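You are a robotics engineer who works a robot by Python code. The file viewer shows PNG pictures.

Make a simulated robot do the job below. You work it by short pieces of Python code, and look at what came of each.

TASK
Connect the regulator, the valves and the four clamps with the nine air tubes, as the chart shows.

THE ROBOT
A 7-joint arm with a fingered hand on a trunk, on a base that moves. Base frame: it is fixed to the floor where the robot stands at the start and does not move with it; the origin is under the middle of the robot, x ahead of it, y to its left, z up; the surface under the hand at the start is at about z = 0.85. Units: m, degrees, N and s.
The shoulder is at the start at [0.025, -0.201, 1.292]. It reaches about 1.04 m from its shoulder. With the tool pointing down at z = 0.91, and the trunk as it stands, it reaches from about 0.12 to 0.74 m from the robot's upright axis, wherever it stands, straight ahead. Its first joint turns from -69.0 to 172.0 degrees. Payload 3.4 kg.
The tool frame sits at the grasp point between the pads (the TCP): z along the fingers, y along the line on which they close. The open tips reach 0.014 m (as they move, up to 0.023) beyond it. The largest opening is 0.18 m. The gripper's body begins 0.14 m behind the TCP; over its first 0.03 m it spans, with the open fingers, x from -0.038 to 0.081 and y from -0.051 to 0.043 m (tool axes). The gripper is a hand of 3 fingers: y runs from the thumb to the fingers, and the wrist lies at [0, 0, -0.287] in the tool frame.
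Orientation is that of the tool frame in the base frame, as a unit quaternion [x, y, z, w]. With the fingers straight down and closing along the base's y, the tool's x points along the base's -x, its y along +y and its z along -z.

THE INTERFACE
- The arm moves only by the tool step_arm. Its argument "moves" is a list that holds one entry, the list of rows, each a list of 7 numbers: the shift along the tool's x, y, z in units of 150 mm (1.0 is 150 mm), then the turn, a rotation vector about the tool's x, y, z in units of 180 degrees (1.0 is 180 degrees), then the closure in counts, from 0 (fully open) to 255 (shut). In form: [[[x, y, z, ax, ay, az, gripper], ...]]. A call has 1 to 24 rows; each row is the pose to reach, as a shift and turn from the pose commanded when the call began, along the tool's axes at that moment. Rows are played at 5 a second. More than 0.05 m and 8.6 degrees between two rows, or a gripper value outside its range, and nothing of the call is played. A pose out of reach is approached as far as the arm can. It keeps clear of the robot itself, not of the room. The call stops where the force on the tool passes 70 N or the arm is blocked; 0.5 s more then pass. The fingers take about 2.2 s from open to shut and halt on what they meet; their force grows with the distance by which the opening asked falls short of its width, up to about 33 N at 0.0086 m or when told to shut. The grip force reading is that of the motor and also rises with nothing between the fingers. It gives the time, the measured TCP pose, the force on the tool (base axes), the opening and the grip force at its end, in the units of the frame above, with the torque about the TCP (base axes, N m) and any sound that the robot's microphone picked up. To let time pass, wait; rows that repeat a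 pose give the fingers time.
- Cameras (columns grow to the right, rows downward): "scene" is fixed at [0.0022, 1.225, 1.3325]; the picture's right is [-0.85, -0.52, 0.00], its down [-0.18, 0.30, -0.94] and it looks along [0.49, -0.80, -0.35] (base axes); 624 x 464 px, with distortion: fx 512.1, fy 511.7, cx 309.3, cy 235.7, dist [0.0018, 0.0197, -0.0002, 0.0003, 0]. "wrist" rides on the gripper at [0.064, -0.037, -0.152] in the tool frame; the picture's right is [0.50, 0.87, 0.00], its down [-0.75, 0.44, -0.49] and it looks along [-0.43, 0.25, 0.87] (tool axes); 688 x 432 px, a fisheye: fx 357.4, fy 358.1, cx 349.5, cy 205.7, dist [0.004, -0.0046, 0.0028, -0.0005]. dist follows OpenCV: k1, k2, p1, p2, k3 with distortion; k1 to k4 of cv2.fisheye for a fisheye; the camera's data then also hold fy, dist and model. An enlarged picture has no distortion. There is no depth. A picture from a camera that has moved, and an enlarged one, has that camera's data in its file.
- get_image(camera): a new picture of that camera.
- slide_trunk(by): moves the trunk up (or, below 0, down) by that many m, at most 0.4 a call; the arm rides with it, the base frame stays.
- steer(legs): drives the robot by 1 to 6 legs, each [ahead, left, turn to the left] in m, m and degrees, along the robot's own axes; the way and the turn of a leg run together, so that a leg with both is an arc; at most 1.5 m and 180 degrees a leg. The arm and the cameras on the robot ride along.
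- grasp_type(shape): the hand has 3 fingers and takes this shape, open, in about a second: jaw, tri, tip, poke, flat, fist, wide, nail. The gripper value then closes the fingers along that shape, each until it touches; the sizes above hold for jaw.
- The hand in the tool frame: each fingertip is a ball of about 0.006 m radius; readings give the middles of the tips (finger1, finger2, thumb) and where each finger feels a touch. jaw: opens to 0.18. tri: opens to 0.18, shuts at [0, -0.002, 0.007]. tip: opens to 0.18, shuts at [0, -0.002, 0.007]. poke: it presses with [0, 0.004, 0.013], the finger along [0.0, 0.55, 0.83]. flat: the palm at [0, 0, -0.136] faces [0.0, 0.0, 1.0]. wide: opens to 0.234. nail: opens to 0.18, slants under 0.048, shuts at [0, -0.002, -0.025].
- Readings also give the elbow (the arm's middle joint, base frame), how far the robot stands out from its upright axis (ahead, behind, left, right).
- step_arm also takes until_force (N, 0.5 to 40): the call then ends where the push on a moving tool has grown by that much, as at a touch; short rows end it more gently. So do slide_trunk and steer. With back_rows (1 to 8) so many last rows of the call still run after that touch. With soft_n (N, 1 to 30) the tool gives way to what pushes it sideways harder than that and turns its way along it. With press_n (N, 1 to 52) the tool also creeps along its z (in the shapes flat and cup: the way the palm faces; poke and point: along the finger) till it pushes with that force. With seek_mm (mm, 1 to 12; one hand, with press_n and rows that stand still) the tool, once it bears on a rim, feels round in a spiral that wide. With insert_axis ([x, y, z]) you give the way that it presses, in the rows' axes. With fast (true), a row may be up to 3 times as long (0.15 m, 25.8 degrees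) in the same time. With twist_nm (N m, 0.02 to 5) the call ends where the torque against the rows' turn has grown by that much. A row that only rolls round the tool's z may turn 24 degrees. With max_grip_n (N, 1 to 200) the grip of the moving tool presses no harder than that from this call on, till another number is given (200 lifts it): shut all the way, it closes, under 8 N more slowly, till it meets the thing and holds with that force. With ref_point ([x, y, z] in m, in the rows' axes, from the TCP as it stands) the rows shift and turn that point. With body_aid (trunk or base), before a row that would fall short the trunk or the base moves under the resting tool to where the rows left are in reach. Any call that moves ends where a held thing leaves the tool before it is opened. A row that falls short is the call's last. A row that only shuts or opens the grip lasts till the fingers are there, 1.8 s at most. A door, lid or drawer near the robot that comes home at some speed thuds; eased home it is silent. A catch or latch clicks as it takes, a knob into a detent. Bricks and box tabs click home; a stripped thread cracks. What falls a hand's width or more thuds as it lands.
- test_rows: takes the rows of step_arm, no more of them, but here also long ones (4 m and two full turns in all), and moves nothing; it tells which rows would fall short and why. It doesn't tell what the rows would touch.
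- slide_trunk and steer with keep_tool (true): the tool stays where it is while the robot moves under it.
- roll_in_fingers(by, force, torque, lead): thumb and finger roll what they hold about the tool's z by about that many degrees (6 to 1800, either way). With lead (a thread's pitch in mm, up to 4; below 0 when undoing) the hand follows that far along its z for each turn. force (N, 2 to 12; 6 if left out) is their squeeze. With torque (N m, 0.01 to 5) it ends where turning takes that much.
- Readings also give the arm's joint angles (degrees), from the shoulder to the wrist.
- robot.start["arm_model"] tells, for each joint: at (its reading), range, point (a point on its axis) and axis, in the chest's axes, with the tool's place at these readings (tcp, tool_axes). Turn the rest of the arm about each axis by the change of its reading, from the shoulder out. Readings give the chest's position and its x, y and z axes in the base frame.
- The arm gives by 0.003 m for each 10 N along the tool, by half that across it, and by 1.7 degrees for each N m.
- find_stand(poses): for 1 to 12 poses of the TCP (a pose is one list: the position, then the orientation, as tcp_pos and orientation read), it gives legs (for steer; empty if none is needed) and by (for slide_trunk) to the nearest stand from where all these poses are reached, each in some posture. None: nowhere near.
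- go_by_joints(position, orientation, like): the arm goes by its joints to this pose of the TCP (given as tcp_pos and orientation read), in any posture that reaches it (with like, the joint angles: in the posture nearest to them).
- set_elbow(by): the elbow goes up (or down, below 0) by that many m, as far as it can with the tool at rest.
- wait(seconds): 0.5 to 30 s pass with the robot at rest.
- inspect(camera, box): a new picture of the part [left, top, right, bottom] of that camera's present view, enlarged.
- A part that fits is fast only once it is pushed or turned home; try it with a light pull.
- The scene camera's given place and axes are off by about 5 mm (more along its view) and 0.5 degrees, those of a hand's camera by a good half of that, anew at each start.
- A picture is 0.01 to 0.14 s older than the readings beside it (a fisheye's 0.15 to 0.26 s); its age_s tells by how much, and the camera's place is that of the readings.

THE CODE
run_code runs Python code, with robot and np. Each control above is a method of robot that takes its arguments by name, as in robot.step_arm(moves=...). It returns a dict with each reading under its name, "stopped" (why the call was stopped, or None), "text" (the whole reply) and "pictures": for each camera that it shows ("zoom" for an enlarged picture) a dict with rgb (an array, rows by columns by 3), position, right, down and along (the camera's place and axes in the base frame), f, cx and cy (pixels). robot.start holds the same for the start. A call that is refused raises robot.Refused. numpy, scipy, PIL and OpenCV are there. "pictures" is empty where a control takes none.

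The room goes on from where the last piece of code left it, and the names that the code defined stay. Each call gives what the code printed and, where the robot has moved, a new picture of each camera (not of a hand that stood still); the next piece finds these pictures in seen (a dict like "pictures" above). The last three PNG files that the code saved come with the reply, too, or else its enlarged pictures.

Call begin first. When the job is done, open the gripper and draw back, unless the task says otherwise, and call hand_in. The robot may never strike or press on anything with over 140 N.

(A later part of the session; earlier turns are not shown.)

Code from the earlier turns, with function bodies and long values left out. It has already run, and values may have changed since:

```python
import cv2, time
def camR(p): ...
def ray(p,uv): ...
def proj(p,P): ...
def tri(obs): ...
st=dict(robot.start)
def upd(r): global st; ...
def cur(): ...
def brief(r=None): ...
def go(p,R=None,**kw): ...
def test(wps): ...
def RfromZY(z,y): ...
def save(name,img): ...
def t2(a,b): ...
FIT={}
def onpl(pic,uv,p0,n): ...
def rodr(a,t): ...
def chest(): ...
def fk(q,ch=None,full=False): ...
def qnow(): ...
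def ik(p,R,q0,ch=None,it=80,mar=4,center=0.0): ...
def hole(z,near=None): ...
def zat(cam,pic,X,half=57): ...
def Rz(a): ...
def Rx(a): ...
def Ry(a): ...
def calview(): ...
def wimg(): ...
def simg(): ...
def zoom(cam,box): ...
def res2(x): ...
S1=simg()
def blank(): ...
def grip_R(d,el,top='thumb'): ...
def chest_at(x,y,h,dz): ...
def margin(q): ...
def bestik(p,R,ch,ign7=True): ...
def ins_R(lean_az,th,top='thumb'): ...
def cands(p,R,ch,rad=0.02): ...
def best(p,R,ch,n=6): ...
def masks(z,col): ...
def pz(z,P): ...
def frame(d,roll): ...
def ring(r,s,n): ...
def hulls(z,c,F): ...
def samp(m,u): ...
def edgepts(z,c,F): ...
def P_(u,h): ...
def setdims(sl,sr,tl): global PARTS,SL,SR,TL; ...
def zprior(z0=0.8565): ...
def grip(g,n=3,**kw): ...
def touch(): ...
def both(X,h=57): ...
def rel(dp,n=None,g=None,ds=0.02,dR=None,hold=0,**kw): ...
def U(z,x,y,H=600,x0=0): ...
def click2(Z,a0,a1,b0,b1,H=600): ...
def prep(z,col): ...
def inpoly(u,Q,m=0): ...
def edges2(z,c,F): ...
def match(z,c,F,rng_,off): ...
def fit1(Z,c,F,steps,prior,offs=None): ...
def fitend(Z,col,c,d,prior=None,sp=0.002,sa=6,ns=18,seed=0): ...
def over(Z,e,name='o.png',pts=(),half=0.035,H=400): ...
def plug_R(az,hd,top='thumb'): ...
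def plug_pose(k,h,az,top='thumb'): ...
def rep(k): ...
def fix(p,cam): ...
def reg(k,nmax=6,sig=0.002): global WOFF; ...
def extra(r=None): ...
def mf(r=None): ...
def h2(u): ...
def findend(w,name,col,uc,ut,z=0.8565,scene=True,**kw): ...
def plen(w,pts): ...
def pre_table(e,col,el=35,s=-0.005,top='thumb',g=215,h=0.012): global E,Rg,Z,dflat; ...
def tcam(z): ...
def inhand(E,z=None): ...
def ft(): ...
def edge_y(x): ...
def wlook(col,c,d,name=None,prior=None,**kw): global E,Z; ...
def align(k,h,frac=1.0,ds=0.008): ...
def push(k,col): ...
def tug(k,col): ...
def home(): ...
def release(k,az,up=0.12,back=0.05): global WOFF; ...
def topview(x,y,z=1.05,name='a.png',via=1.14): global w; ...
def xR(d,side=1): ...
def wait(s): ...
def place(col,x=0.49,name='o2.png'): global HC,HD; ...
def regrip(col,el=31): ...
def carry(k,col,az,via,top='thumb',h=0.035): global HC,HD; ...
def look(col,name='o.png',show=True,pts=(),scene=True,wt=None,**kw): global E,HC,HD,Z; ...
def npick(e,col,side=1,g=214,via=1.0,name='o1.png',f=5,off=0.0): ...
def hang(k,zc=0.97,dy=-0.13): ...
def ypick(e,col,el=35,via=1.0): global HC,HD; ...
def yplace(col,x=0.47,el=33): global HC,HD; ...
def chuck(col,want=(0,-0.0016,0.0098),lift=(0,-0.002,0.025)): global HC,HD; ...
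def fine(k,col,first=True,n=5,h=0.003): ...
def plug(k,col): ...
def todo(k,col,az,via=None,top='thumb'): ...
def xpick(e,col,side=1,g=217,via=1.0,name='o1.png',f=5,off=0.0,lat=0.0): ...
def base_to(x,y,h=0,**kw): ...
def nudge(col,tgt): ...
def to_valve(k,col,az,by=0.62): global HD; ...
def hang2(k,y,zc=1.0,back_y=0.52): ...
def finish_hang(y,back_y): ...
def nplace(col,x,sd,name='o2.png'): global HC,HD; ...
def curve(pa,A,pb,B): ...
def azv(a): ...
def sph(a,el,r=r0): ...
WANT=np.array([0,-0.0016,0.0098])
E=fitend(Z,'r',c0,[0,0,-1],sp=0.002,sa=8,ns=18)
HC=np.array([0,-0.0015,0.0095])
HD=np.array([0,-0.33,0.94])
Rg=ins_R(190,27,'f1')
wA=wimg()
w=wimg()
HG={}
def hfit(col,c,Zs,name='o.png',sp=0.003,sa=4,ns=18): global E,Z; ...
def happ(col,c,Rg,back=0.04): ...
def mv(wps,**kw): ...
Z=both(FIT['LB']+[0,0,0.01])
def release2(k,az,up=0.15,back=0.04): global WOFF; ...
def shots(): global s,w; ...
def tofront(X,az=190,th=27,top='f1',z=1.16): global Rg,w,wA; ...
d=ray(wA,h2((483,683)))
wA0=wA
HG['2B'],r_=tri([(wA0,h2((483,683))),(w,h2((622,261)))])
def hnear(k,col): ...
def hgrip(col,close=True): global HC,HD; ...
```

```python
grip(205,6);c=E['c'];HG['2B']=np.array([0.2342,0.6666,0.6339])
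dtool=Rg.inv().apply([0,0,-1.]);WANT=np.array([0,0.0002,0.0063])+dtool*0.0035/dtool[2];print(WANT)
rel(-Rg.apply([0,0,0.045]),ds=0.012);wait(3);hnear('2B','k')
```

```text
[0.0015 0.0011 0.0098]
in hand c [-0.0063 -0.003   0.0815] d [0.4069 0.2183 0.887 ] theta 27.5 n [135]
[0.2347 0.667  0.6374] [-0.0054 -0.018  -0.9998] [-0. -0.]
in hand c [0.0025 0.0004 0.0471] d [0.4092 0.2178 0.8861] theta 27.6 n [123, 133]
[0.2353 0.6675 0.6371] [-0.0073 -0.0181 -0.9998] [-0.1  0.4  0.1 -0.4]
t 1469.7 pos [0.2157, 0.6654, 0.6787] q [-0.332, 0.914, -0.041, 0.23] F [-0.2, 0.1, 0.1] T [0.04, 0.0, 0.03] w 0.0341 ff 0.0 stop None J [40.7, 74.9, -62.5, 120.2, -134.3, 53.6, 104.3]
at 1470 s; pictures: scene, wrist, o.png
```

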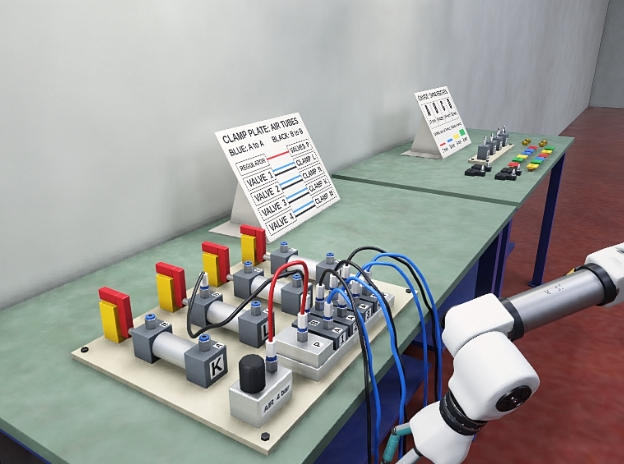

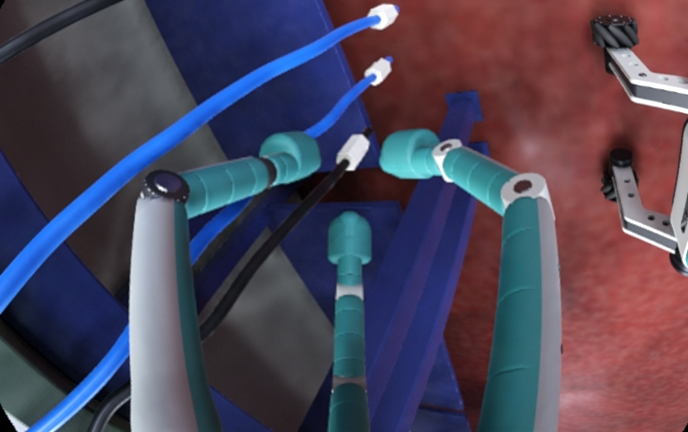

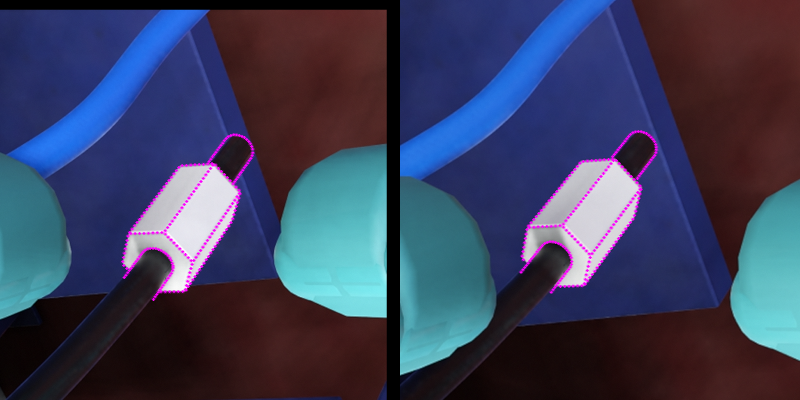

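```python
def hgrip(col,close=True):
    global HC,HD
    p,R=tcam(Z[0]);c0=E['c'].copy();dp=c0-R.apply(WANT)-p;Zs=Z[::-1]
    rel(dp-R.apply([0,0,0.02]),ds=0.005);rel(R.apply([0,0,0.02]),ds=0.005,hold=3)
    for it in range(3):
        z=zat('wrist',wimg(),c0);r_=ray(z,pz(z,c0));cc=c0.copy()
        e=fitend([z],col,c0,[0,0,-1],prior=lambda c_,d:np.r_[d[:2]*0.003,(c_-cc)@r_*0.5],sp=0.002,sa=3,ns=15);p,R=tcam(z);c=R.inv().apply(e['c']-p);off=np.linalg.norm(c-WANT)
        over([z],e,'o1.png');print('near',c,e['n'],'shift',np.round((e['c']-c0)*1000,1))
        if off>0.012 or e['n'][0]<60: return False
        if off<0.001 or it==2: break
        rel(R.apply(c-WANT),ds=0.004,hold=4);c0=e['c'].copy()
    if off>0.002 or not close: return False
    grip(232,4,max_grip_n=15);grip(250,3);ft()
    if 'touch' not in st['text'] or np.linalg.norm(np.mean(st['fingertips'],0)[:2]-[0,0.001])>0.0022: print('off centre');return False
    grip(255,3,max_grip_n=22);grip(255,2,max_grip_n=33)
    rel([-0.02,0,0.012],ds=0.006,hold=4);ft()
    HC=np.array([0,0.0015,0.0102]);HD=np.array([0.08,-0.12,0.99]);look(col,sa=9,ns=36,scene=False)
    t=np.array(st['fingertips']);return 'touch' in st['text'] and t[:2,1].mean()-t[2,1]>0.010
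print(hgrip('k'))
```

```text
near [ 0.0032 -0.0008  0.0107] [109] shift [-0.5 -1.8 -2.3]
near [0.0017 0.0031 0.0108] [116] shift [-0.3  0.6  0.1]
near [0.0018 0.0012 0.0102] [125] shift [-0.4  0.6  0.1]
g 250 w 0.0089 ff 15.4 F [-0.32, -0.08, 0.25] tips [[8, 5, 6], [-9, 8, 7], [0, -8, 7]] ['touch: [[0.0052, 0.0038, 0.0081], [-0.007, 0.0054, 0.0061], [0.0005, -0.0042, 0.0055]]']
g 255 w 0.0099 ff 32.9 F [0.06, -0.04, -0.39] tips [[8, 6, 7], [-10, 7, 7], [0, -6, 5]] ['touch: [[0.005, 0.0056, 0.0065], [-0.0059, 0.0066, 0.0061], [0.0001, -0.0026, 0.0051]]']
in hand c [0.0002 0.0022 0.011 ] d [ 0.1698 -0.0423  0.9846] theta 10.1 n [53]
True
at 1483 s; pictures: scene, wrist, o1.png, o.png
```

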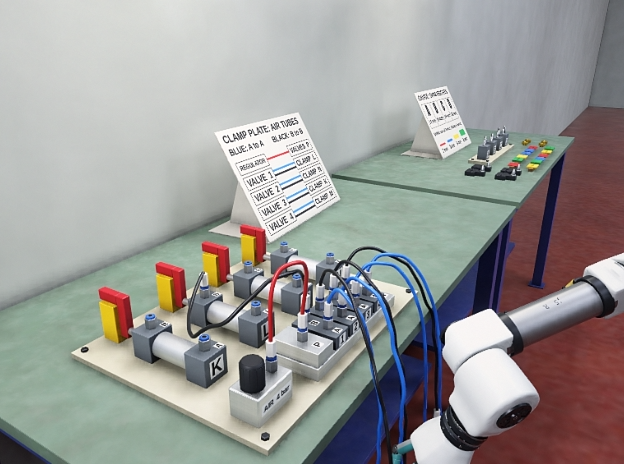

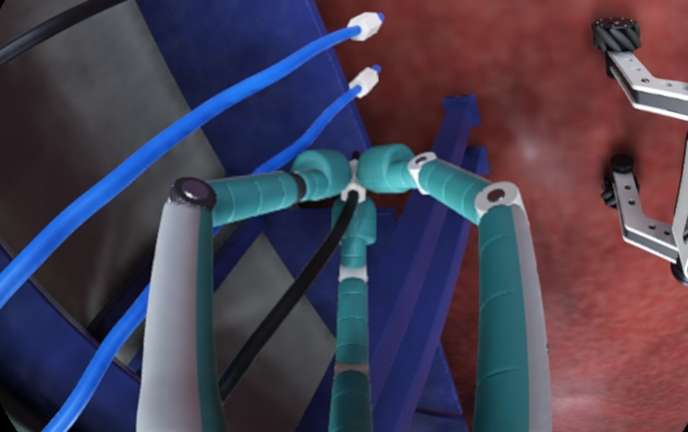

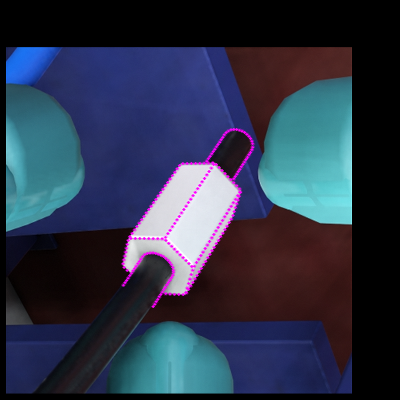

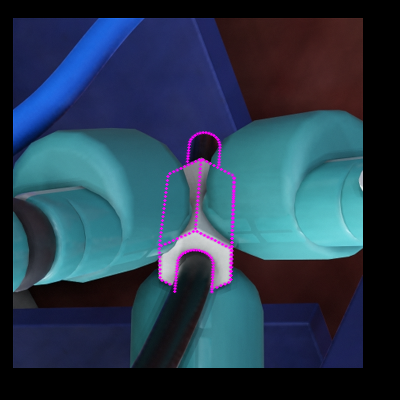

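```python
def hlift(dy=-0.02,az=190,top='f1',z=1.12):
    p=cur()[0];y=p[1]
    if not mv([([0.16,y+dy*0.3,0.72],ins_R(az,22,top)),([0.15,y+dy*0.6,0.80],ins_R(az,12,top))]): return False
    r=upd(robot.slide_trunk(by=1.315-st['chest position'][2]))
    if r['stopped'] or 'touch' not in st['text']: print(r['stopped']);return False
    ok=mv([([0.13,y+dy,1.03],ins_R(az,5,top)),([0.14,y+dy,z],ins_R(az,0,top))]);brief();ft();return ok and 'touch' in st['text']
print(hlift(-0.04))
```

```text
t 1489.9 pos [0.1389, 0.6255, 1.1205] q [-0.342, 0.94, 0.0, 0.001] F [0.6, 0.1, -0.6] T [0.0, 0.03, 0.02] w 0.0096 ff 33.2 stop None J [62.7, 69.9, -41.5, 113.7, -90.2, 113.9, 89.9]
g 255 w 0.0096 ff 33.2 F [0.6, 0.1, -0.6] tips [[7, 6, 7], [-9, 7, 8], [0, -6, 5]] ['touch: [[0.0041, 0.0046, 0.0069], [-0.0064, 0.0054, 0.0057], [-0.0001, -0.003, 0.0051]]']
True
at 1490 s; pictures: scene, wrist
```

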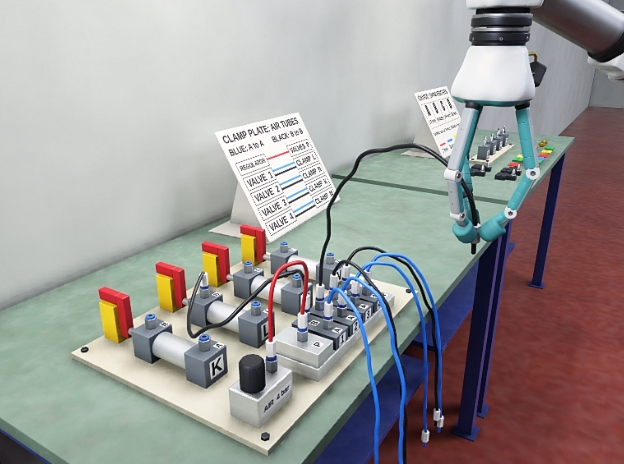

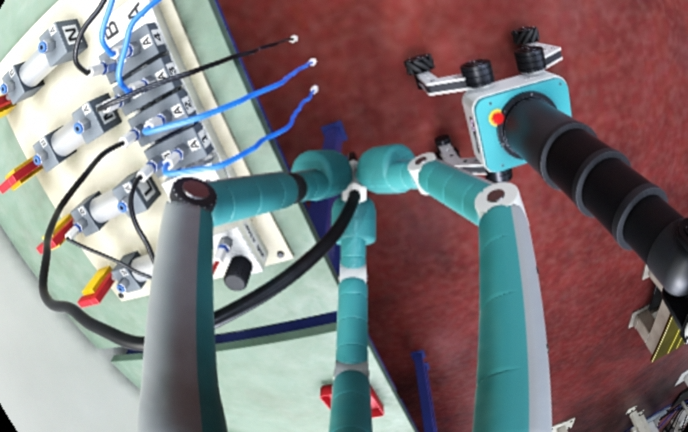

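```python
base_to(-0.22,0.70);mv([(cur()[0],ins_R(215,0,'f1'))]);base_to(-0.03,0.64);brief()
look('k',show=False,sa=6,ns=18,scene=False)
ok=carry('NB','k',290,[([0.44,0.31,1.12],ins_R(245,0,'f1')),([0.54,0.35,1.09],plug_R(275,HD,'f1'))],'f1');print(ok)
```

```text
base [-0.2227, 0.7024, -0.0] None
base [-0.0342, 0.6399, 0.3] None
t 1498.4 pos [0.3716, 0.3044, 1.1198] q [-0.538, 0.843, -0.003, -0.002] F [-0.4, -0.2, -0.3] T [0.02, 0.02, 0.03] w 0.0096 ff 32.7 stop None J [70.6, 73.3, -51.1, 113.5, -87.9, 110.5, 63.6]
in hand c [0.0009 0.004  0.0142] d [ 0.231  -0.0655  0.9708] theta 13.9 n [38]
t 1507.2 pos [0.5786, 0.4063, 1.0092] q [0.933, -0.34, -0.119, -0.008] F [-0.8, 0.4, 0.0] T [-0.03, -0.05, 0.0] w 0.0096 ff 32.6 stop None J [81.8, 37.9, -78.3, 59.4, -89.5, 101.4, -28.0]
g 255 w 0.0096 ff 32.6 F [-0.02, 0.12, -0.1] tips [[7, 6, 7], [-9, 7, 8], [-1, -5, 5]] ['touch: [[0.0044, 0.0053, 0.0072], [-0.0063, 0.006, 0.0061], [-0.0004, -0.0027, 0.0049]]']
reg ['NB', 'NA', 'MB', 'MA'] WOFF [-0.3 -2.   0.6] res [0.1, 0.0, 0.3, 0.4]
in hand c [-0.0001  0.002   0.01  ] d [ 0.0646 -0.1334  0.989 ] theta 8.5 n [40, 51]
tip-hole mm [-0.8 12.6 42.5] tilt [-4.7  9.1] offs [-0.1 -0.1  0.1 -0. ]
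True
at 1507 s; pictures: scene, wrist, o.png
```

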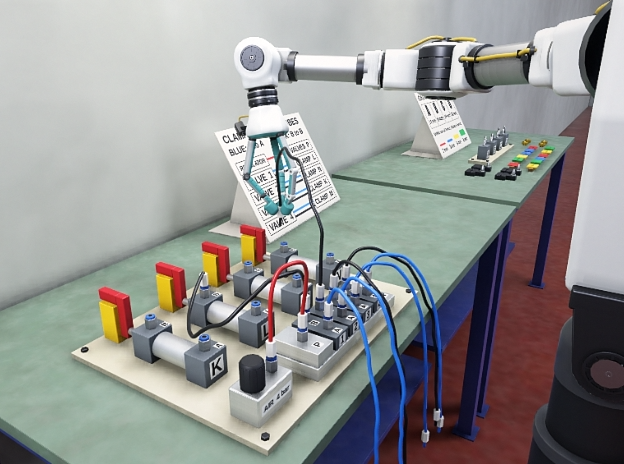

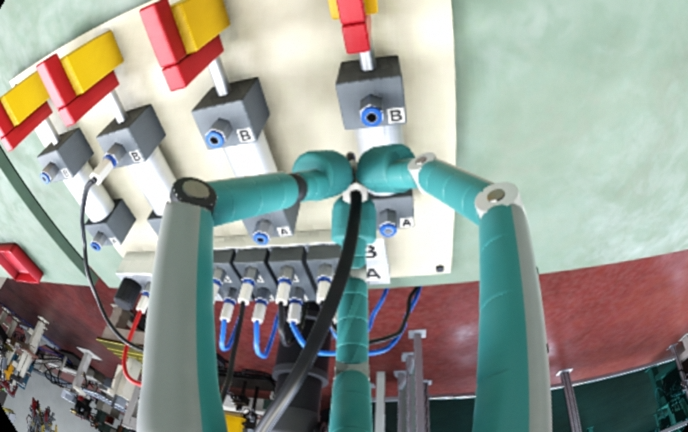

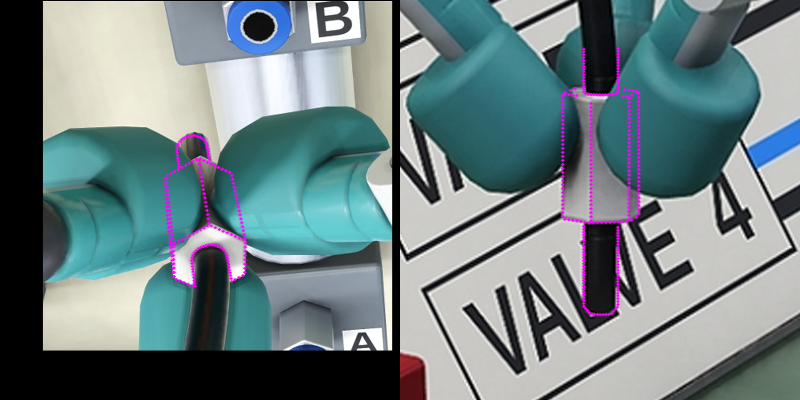

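```python
align('NB',0.025);wait(1);reg('NB');look('k',show=False,sp=0.001,sa=4,ns=12);rep('NB')
print(fine('NB','k'),E['n']);ft()
```

```text
reg ['NB', 'NA', 'MA'] WOFF [ 0.3 -0.9  0.2] res [0.0, 0.0, 0.5]
in hand c [0.0002 0.0019 0.0099] d [ 0.0823 -0.134   0.9876] theta 9.1 n [50, 66]
tip-hole mm [ 0.7 -0.3 25. ] tilt [ 0.7 -0.4] offs [ 0. -0. -0. -0.]
reg ['MA'] WOFF [ 0.2 -1.9 -0.4] res [0.2]
in hand c [-0.0002  0.002   0.0106] d [ 0.0724 -0.1441  0.9869] theta 9.3 n [38, 57]
tip-hole mm [-0.3  0.6  9.8] tilt [-0.   0.6] offs [-0.1 -0.   0.  -0. ]
reg ['MA'] WOFF [-1.  -2.1  0.9] res [0.3]
in hand c [-0.0002  0.0019  0.0107] d [ 0.0646 -0.1398  0.9881] theta 8.9 n [30, 59]
tip-hole mm [ 0.5 -0.3  2.9] tilt [-0.2  0.4] offs [ 0.   0.  -0.1  0. ]
True [30, 59]
g 255 w 0.0096 ff 33.5 F [0.15, 0.29, 0.17] tips [[7, 6, 7], [-9, 7, 8], [-1, -5, 5]] ['touch: [[0.0046, 0.0051, 0.0072], [-0.0063, 0.0061, 0.0054], [-0.0002, -0.0033, 0.0048]]']
at 1511 s; pictures: scene, wrist, o1.png
```

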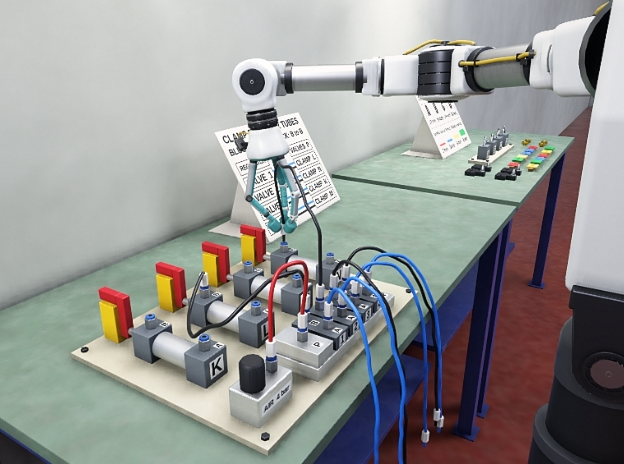

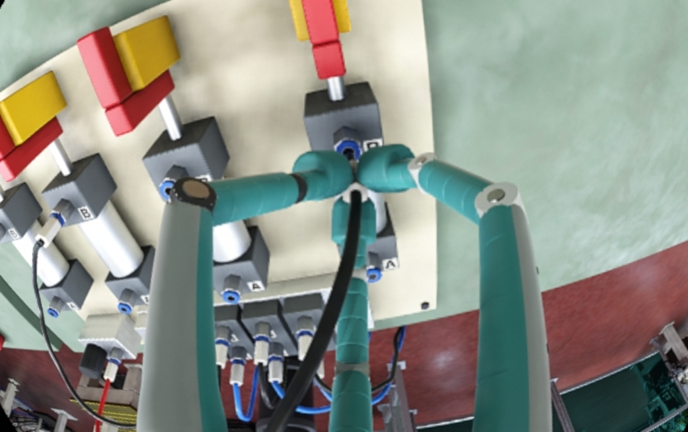

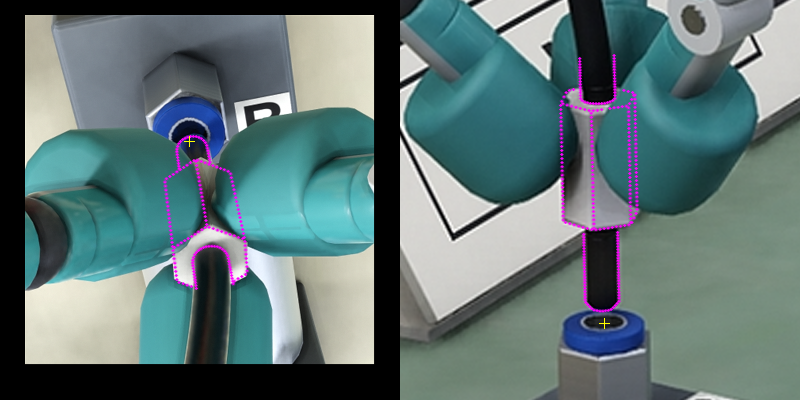

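```python
ok=plug('NB','k');print(ok)
Z=both(FIT['NB']+[0,0,0.01]);over(Z,None,'o2.png')
if ok:
    release2('NB',295,up=0.2,back=0.06);brief();wait(1.5);shots()
```

```text
mouth [-0.14, 0.47, 0.0]
5 2.16 | 7 3.31 | 9 2.75 | 11 4.63 | 13 7.17 | 15 9.27 | 17 8.97 | 19 7.43 heard: snap | home [0.55, -1.41, 11.6]
pull [1.27, -1.02, -6.13] [] hand rose 0.9
True
t 1537.1 pos [0.6078, 0.3363, 1.1497] q [0.934, -0.348, -0.059, 0.051] F [0.0, 0.0, 0.4] T [0.0, 0.0, 0.01] w 0.0381 ff 0.1 stop None J [103.0, 36.9, -91.9, 52.0, -86.9, 109.2, -34.1]
at 1539 s; pictures: scene, wrist, o2.png, a.png, b.png
```

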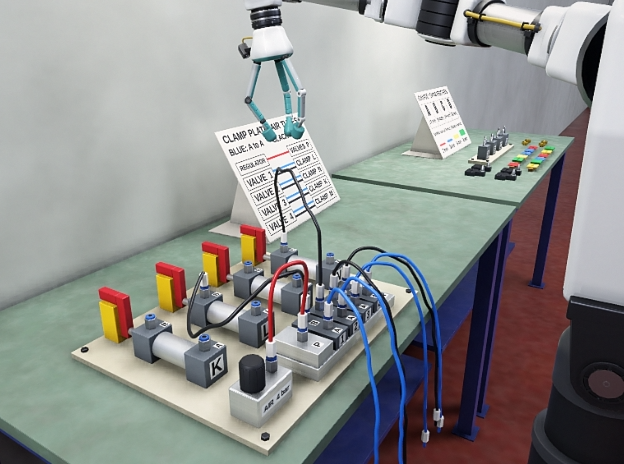

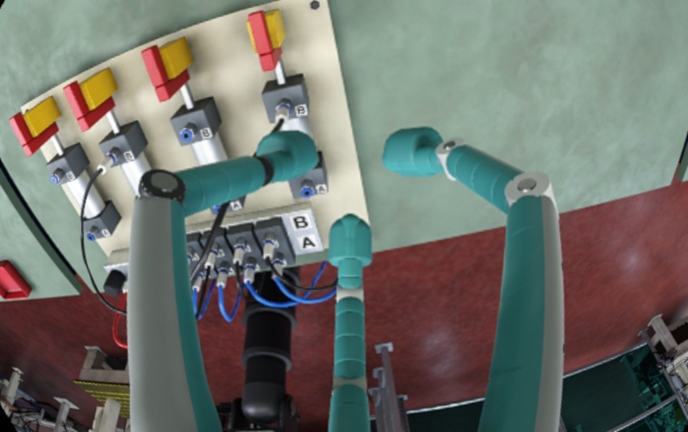

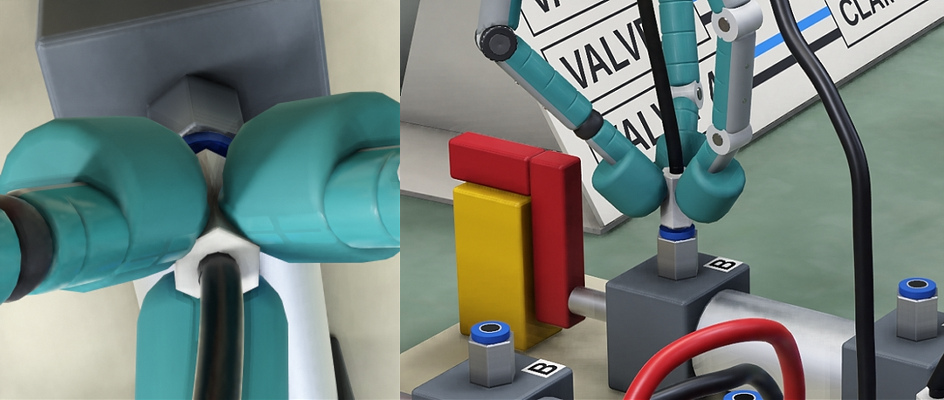

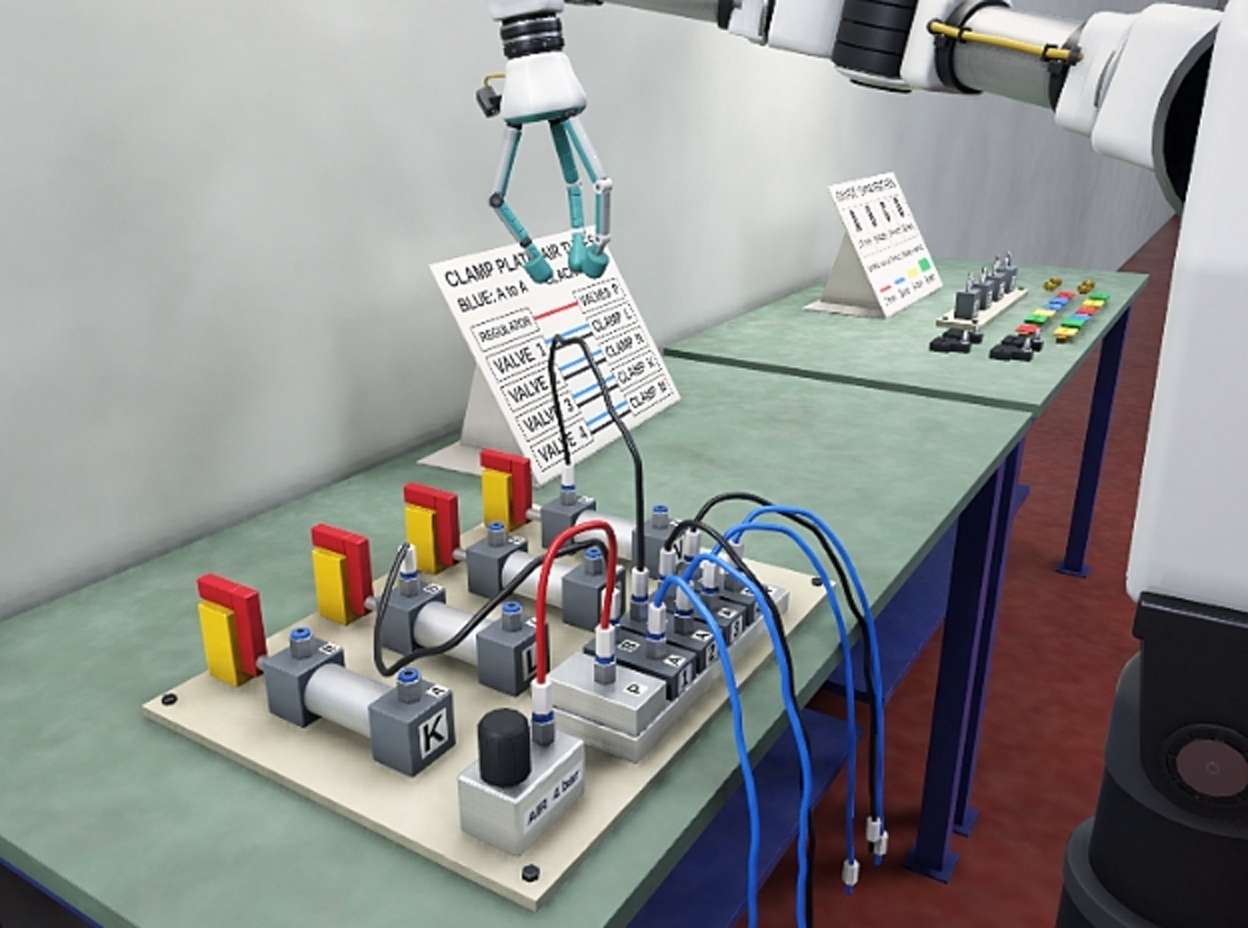

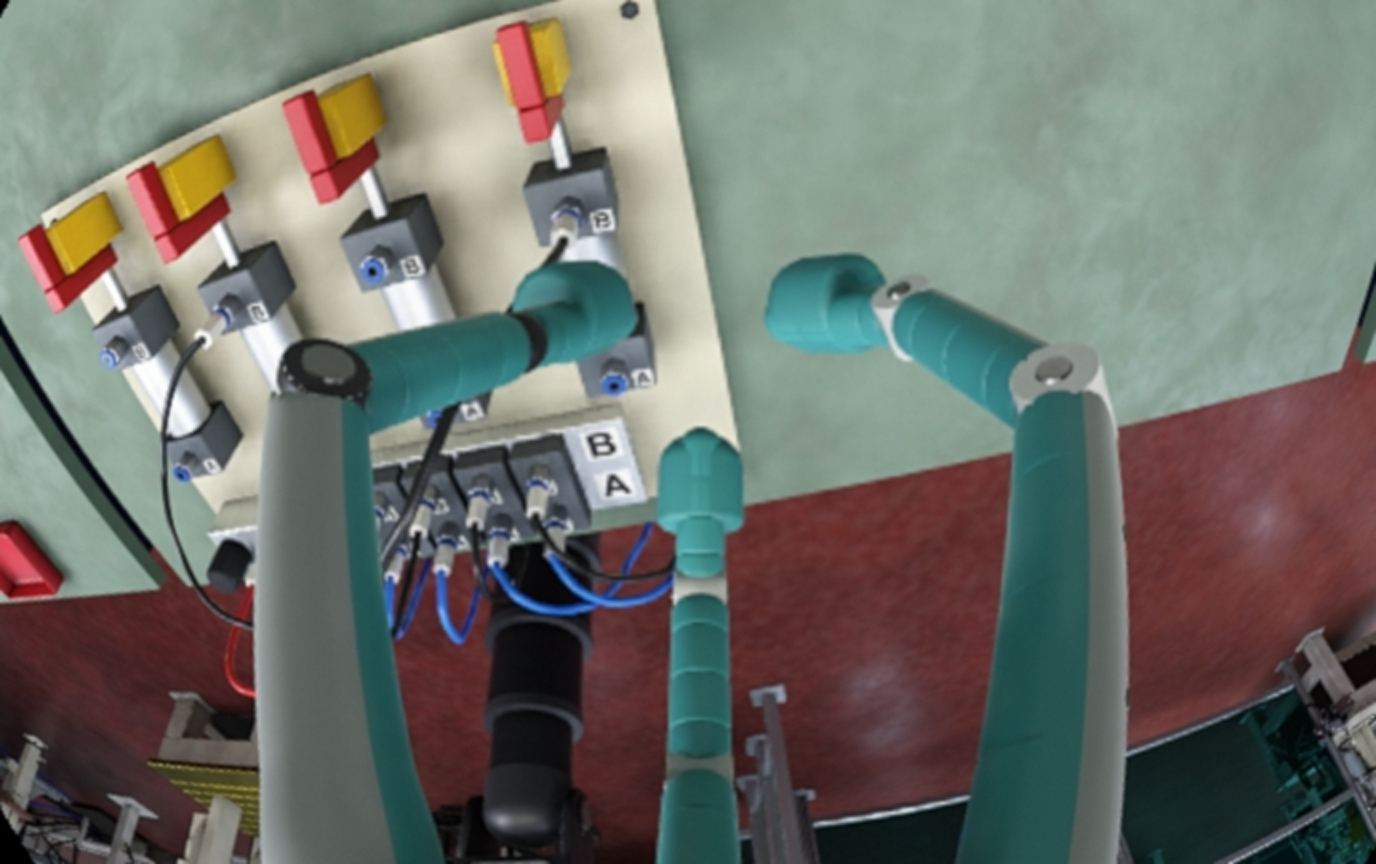

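```python
HG.pop('2B');print(tofront(HG['4A'],az=200,z=1.18))
Z=both(HG['4A']+[0,0,0.012],70);over(Z,None,'o.png')
```

```text
base [-0.253, 0.6361, -0.2] None
t 1550.9 pos [0.1414, 0.3375, 0.6755] q [-0.412, 0.882, -0.021, 0.23] F [-1.3, -0.1, 0.1] T [0.01, 0.02, 0.04] w 0.0355 ff 0.0 stop None J [45.7, 85.7, -76.5, 127.7, -135.7, 41.9, 99.2]
True
at 1551 s; pictures: scene, wrist, b.png, o.png
```

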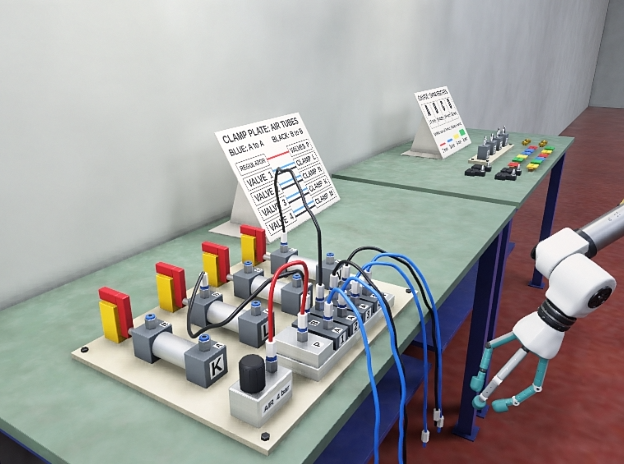

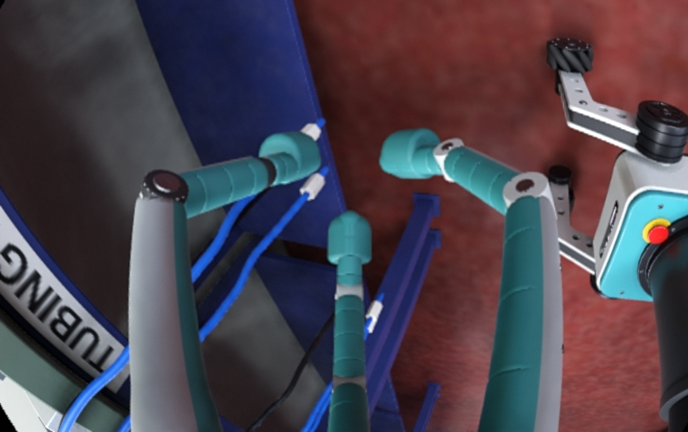

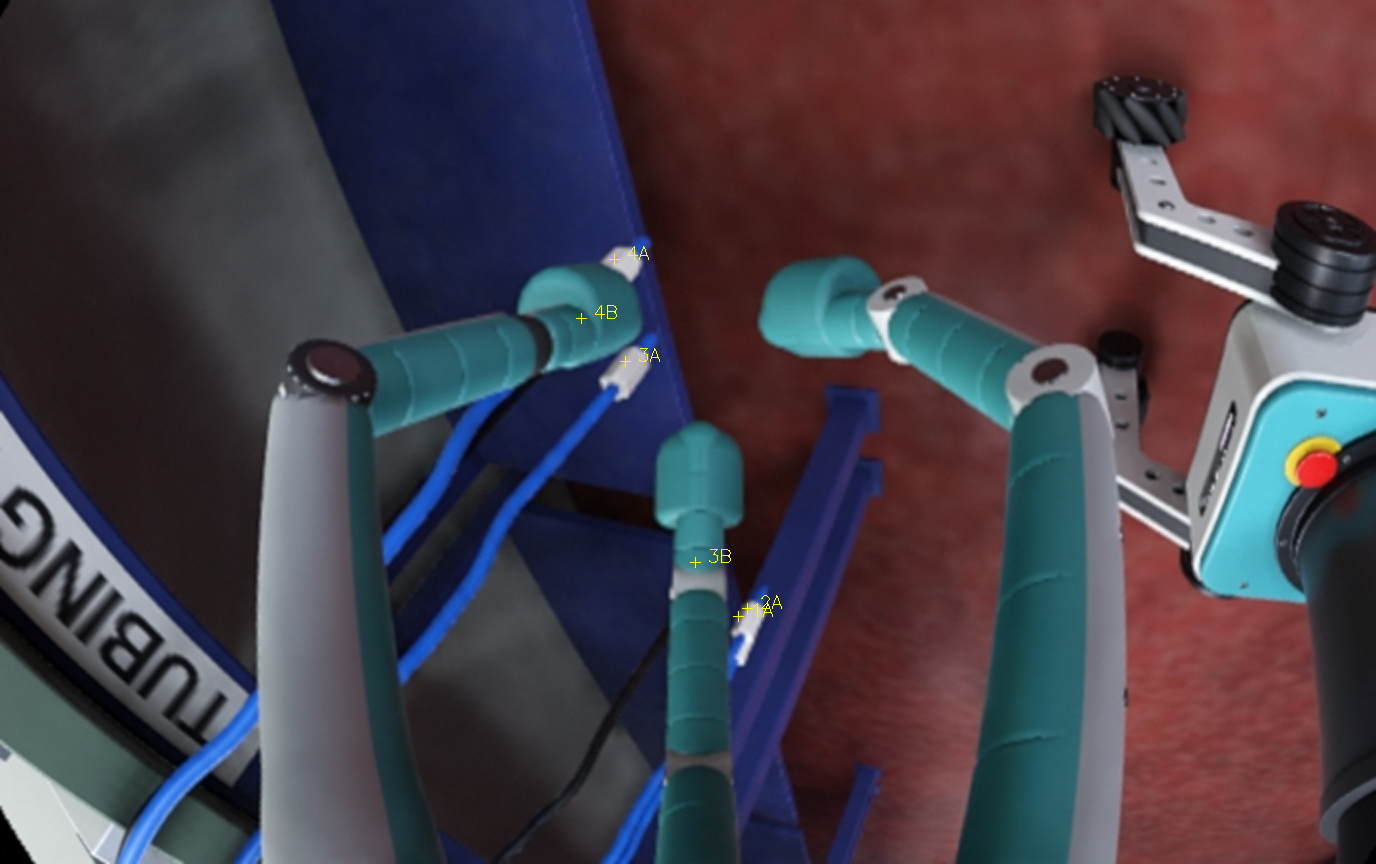

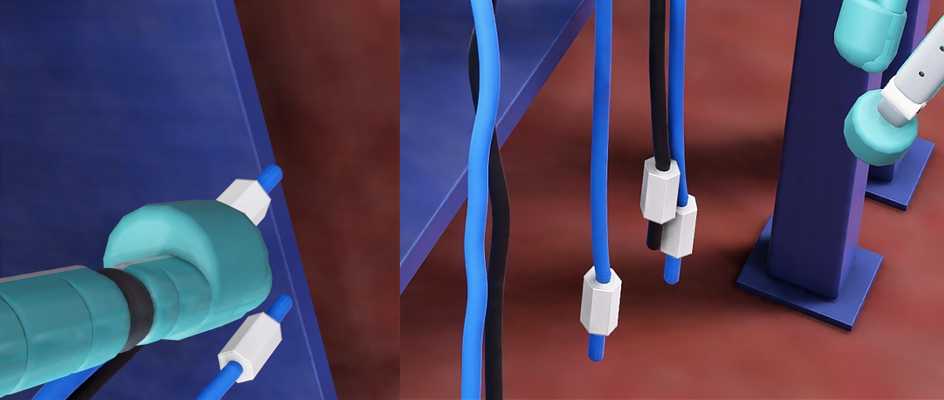

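```python
def setR(R):
    global Rg,WANT
    Rg=R;d=R.inv().apply([0,0,-1.]);WANT=np.array([0,0.0002,0.0063])+d*0.0035/d[2]
setR(ins_R(210,27,'f1')*Rz(-22))
c=HG['4A'];print(mv([(c-Rg.apply(WANT+[0,0,0.075])+[-0.004,0,0],Rg)],ds=0.015));wait(1);brief()
z1=zat('wrist',wimg(),c+[0,0,0.01],70);z2=zat('scene',S1,c+[0,0,0.01],52)
eA=fitend([z1,z2],'b',c,[0,0,-1],sp=0.003,sa=3,ns=24);over([z1,z2],eA,'o1.png',half=0.05)
eB=fitend([z1,z2],'k',HG['4B'],[0,0,-1],sp=0.003,sa=3,ns=24);over([z1,z2],eB,'o2.png',half=0.05)
print(eA['c'],eA['n'],eB['c'],eB['n'],eB['c']-eA['c'])
```

```text
True
t 1553.5 pos [0.189, 0.3369, 0.662] q [-0.637, 0.734, -0.046, 0.23] F [0.3, -0.7, 0.2] T [0.03, 0.0, -0.01] w 0.0355 ff 0.0 stop None J [48.3, 81.6, -77.3, 115.8, -120.3, 36.1, 52.0]
[0.2215 0.357  0.5925] [119, 114] [0.227  0.3677 0.6147] [39, 120] [0.0056 0.0107 0.0223]
at 1554 s; pictures: scene, wrist, o1.png, o2.png
```

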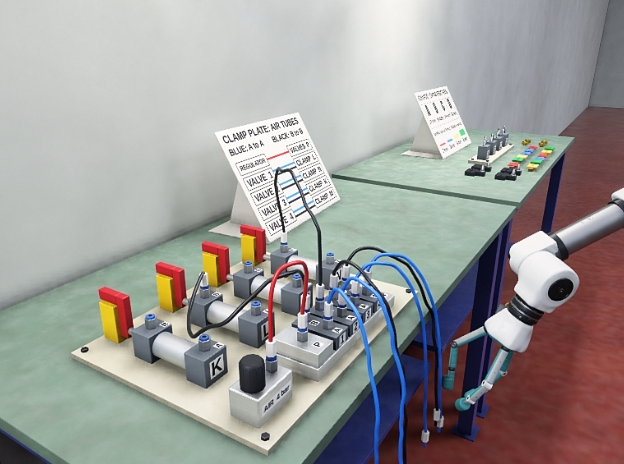

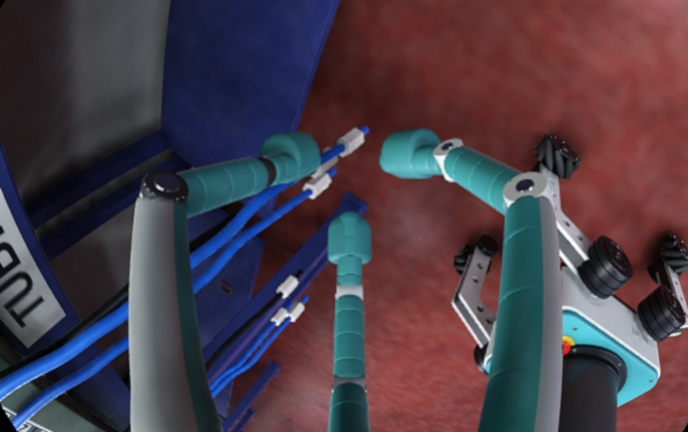

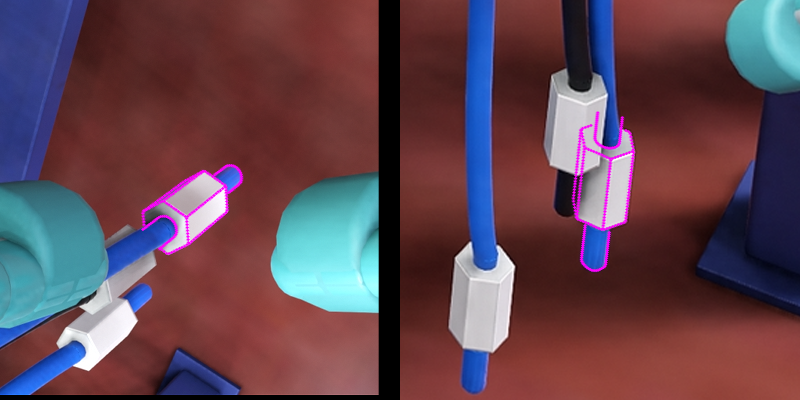

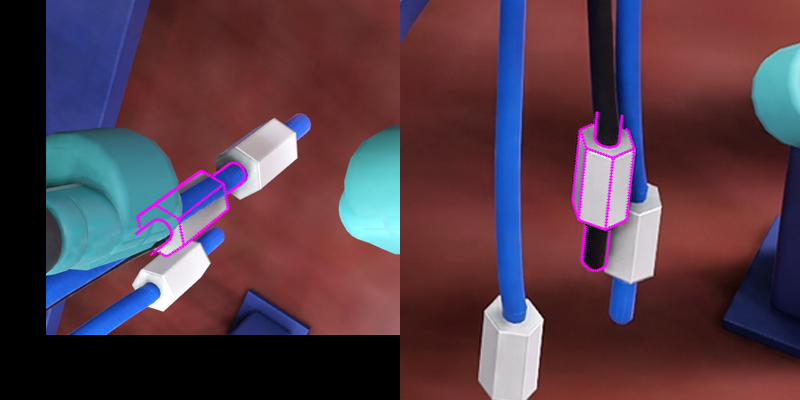

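```python
setR(ins_R(210,27,'f1')*Rz(-30));HG['4A']=eA['c'].copy();HG['4B']=eB['c'].copy()
hnear('4A','b');hgrip('b',close=False)
Z2=both(HG['4A']+[0,0,0.008],60);over(Z2,None,'o2.png',H=500)
```

```text
in hand c [ 0.0021 -0.0051  0.0785] d [0.2204 0.3902 0.894 ] theta 26.6 n [130]
[0.2195 0.3544 0.5963] [ 0.007   0.0099 -0.9999] [ 0. -0.]
in hand c [0.0024 0.0019 0.0456] d [0.2194 0.3902 0.8942] theta 26.6 n [120, 129]
[0.22   0.3544 0.5964] [ 0.0069  0.0105 -0.9999] [-0.4 -0.2  0.4  0.2]
t 1556.7 pos [0.2035, 0.3475, 0.6376] q [0.688, -0.687, 0.06, -0.227] F [0.1, -0.8, -0.2] T [0.02, -0.01, -0.02] w 0.0355 ff 0.1 stop None J [47.5, 77.3, -77.6, 112.0, -122.1, 35.6, 44.7]
near [0.002  0.0007 0.0099] [132] shift [ 0.4 -0.1 -0.1]
near [0.0007 0.0017 0.0097] [133] shift [-1.6  0.2 -0.1]
at 1561 s; pictures: scene, wrist, o.png, o1.png, o2.png
```

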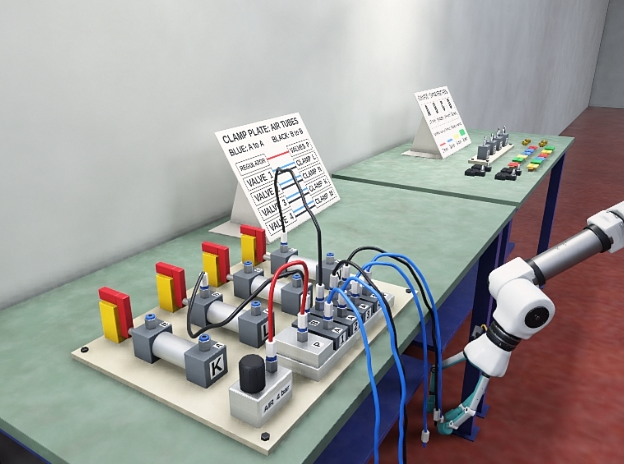

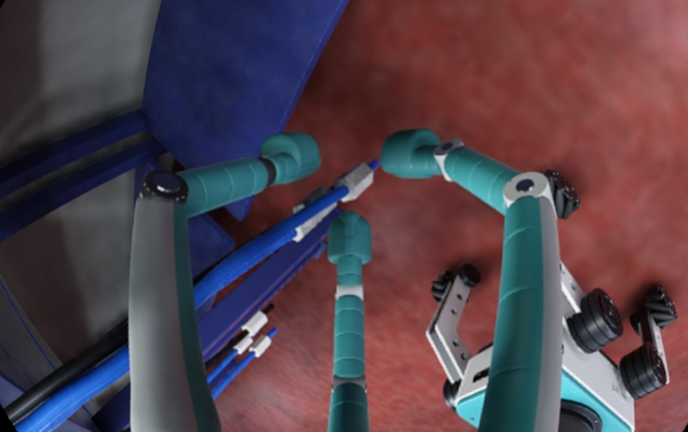

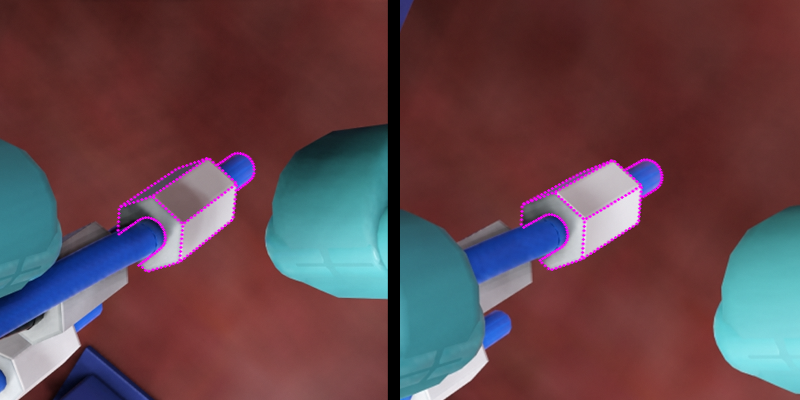

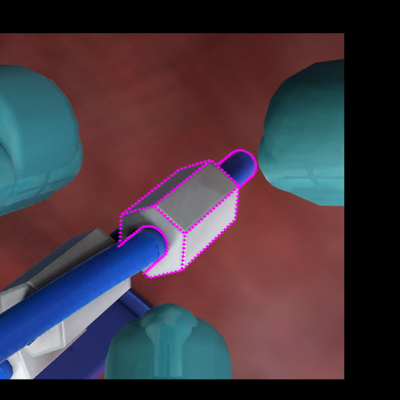

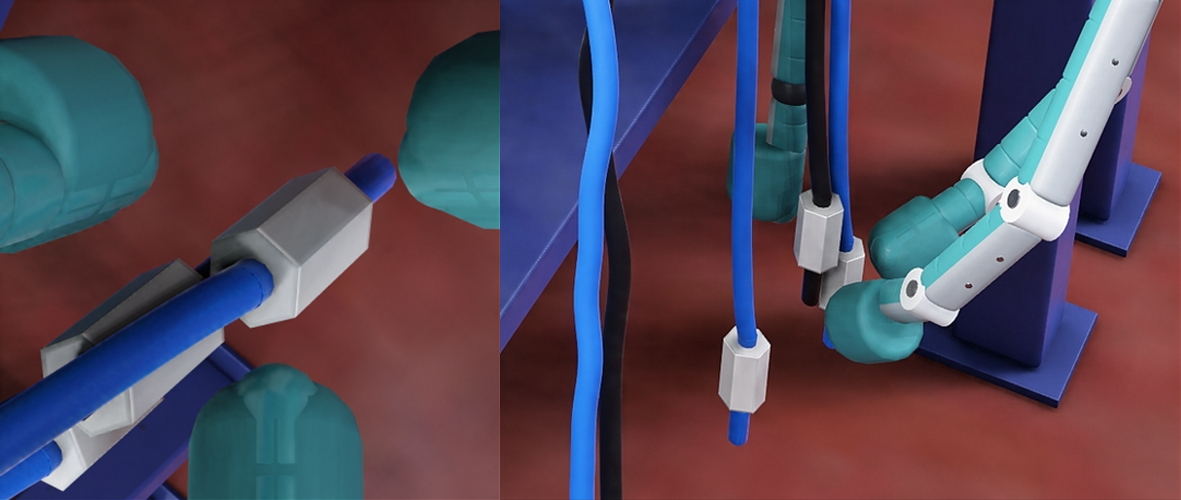

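```python
def hclose(col):
    global HC,HD
    grip(232,4,max_grip_n=15);grip(250,3);ft()
    if 'touch' not in st['text'] or np.linalg.norm(np.mean(st['fingertips'],0)[:2]-[0,0.001])>0.0022: print('off centre');return False
    grip(255,3,max_grip_n=22);grip(255,2,max_grip_n=33)
    rel([-0.02,-0.008,0.012],ds=0.006,hold=4);ft()
    HC=np.array([0,0.0018,0.0102]);HD=np.array([0.08,-0.10,0.99]);look(col,sa=9,ns=36,scene=False)
    t=np.array(st['fingertips']);return 'touch' in st['text'] and t[:2,1].mean()-t[2,1]>0.010
print(hclose('b'))
Z2=both(cur()[0],60);over(Z2,None,'o2.png',H=500)
```

```text
g 250 w 0.0132 ff 14.6 F [-0.16, -0.08, -0.08] tips [[8, 6, 6], [-8, 6, 6], [0, -9, 5]] ['touch: [[0.005, 0.003, 0.0064], [-0.0048, 0.0041, 0.006], [-0.0002, -0.0044, 0.0045]]']
g 255 w 0.0138 ff 33.1 F [-0.05, 0.01, 0.07] tips [[8, 6, 6], [-8, 6, 6], [1, -8, 4]] ['touch: [[0.0052, 0.0041, 0.0057], [-0.0048, 0.0058, 0.0065], [-0.0003, -0.0053, 0.0047]]']
in hand c [0.0005 0.0012 0.0124] d [ 0.0471 -0.0039  0.9989] theta 2.7 n [41]
True
at 1567 s; pictures: scene, wrist, o.png, o2.png
```

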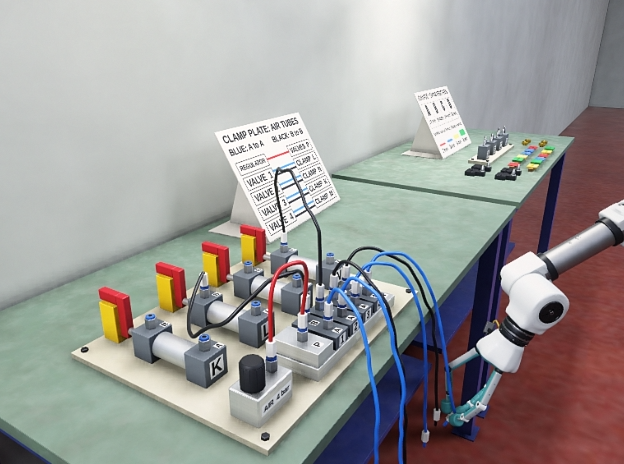

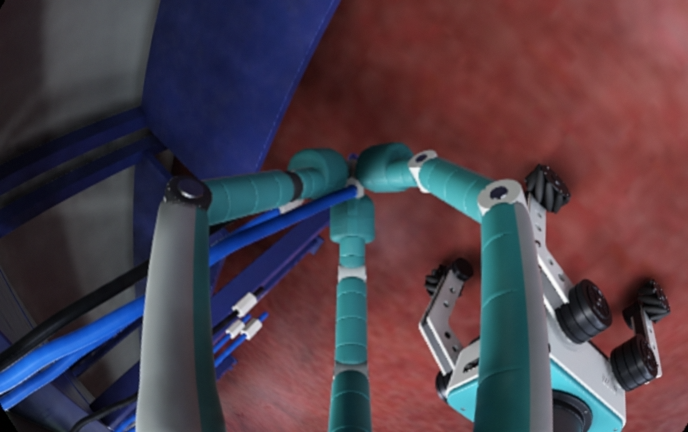

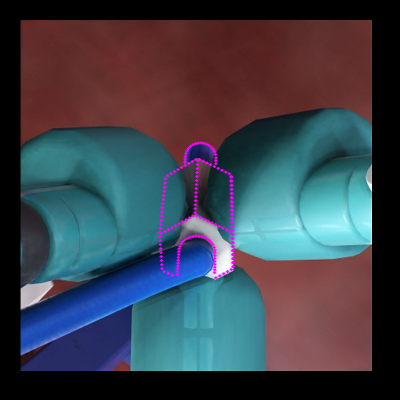

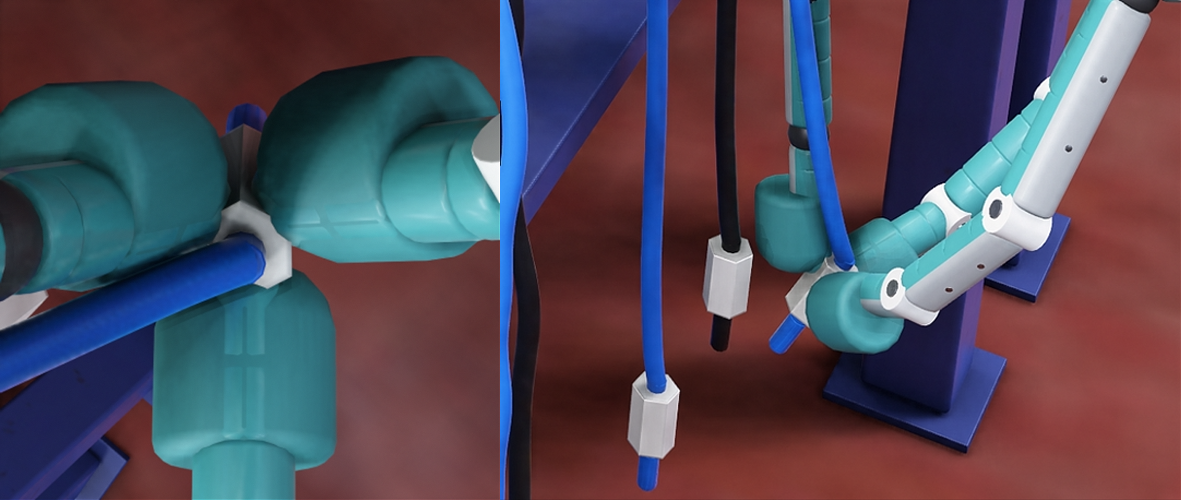

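```python
HG.pop('4A');print(hlift(-0.02,az=225,z=1.10))
```

```text
t 1573.7 pos [0.1401, 0.3231, 1.1012] q [-0.608, 0.794, 0.003, 0.002] F [-0.5, -0.8, -1.0] T [0.01, 0.0, 0.0] w 0.0139 ff 32.7 stop None J [62.4, 69.2, -44.1, 115.7, -90.5, 111.5, 57.4]
g 255 w 0.0139 ff 32.7 F [-0.5, -0.8, -1.0] tips [[8, 6, 6], [-8, 7, 6], [0, -7, 4]] ['touch: [[0.0054, 0.0035, 0.0062], [-0.0056, 0.0047, 0.0062], [0.0001, -0.0035, 0.0041]]']
True
at 1574 s; pictures: scene, wrist
```

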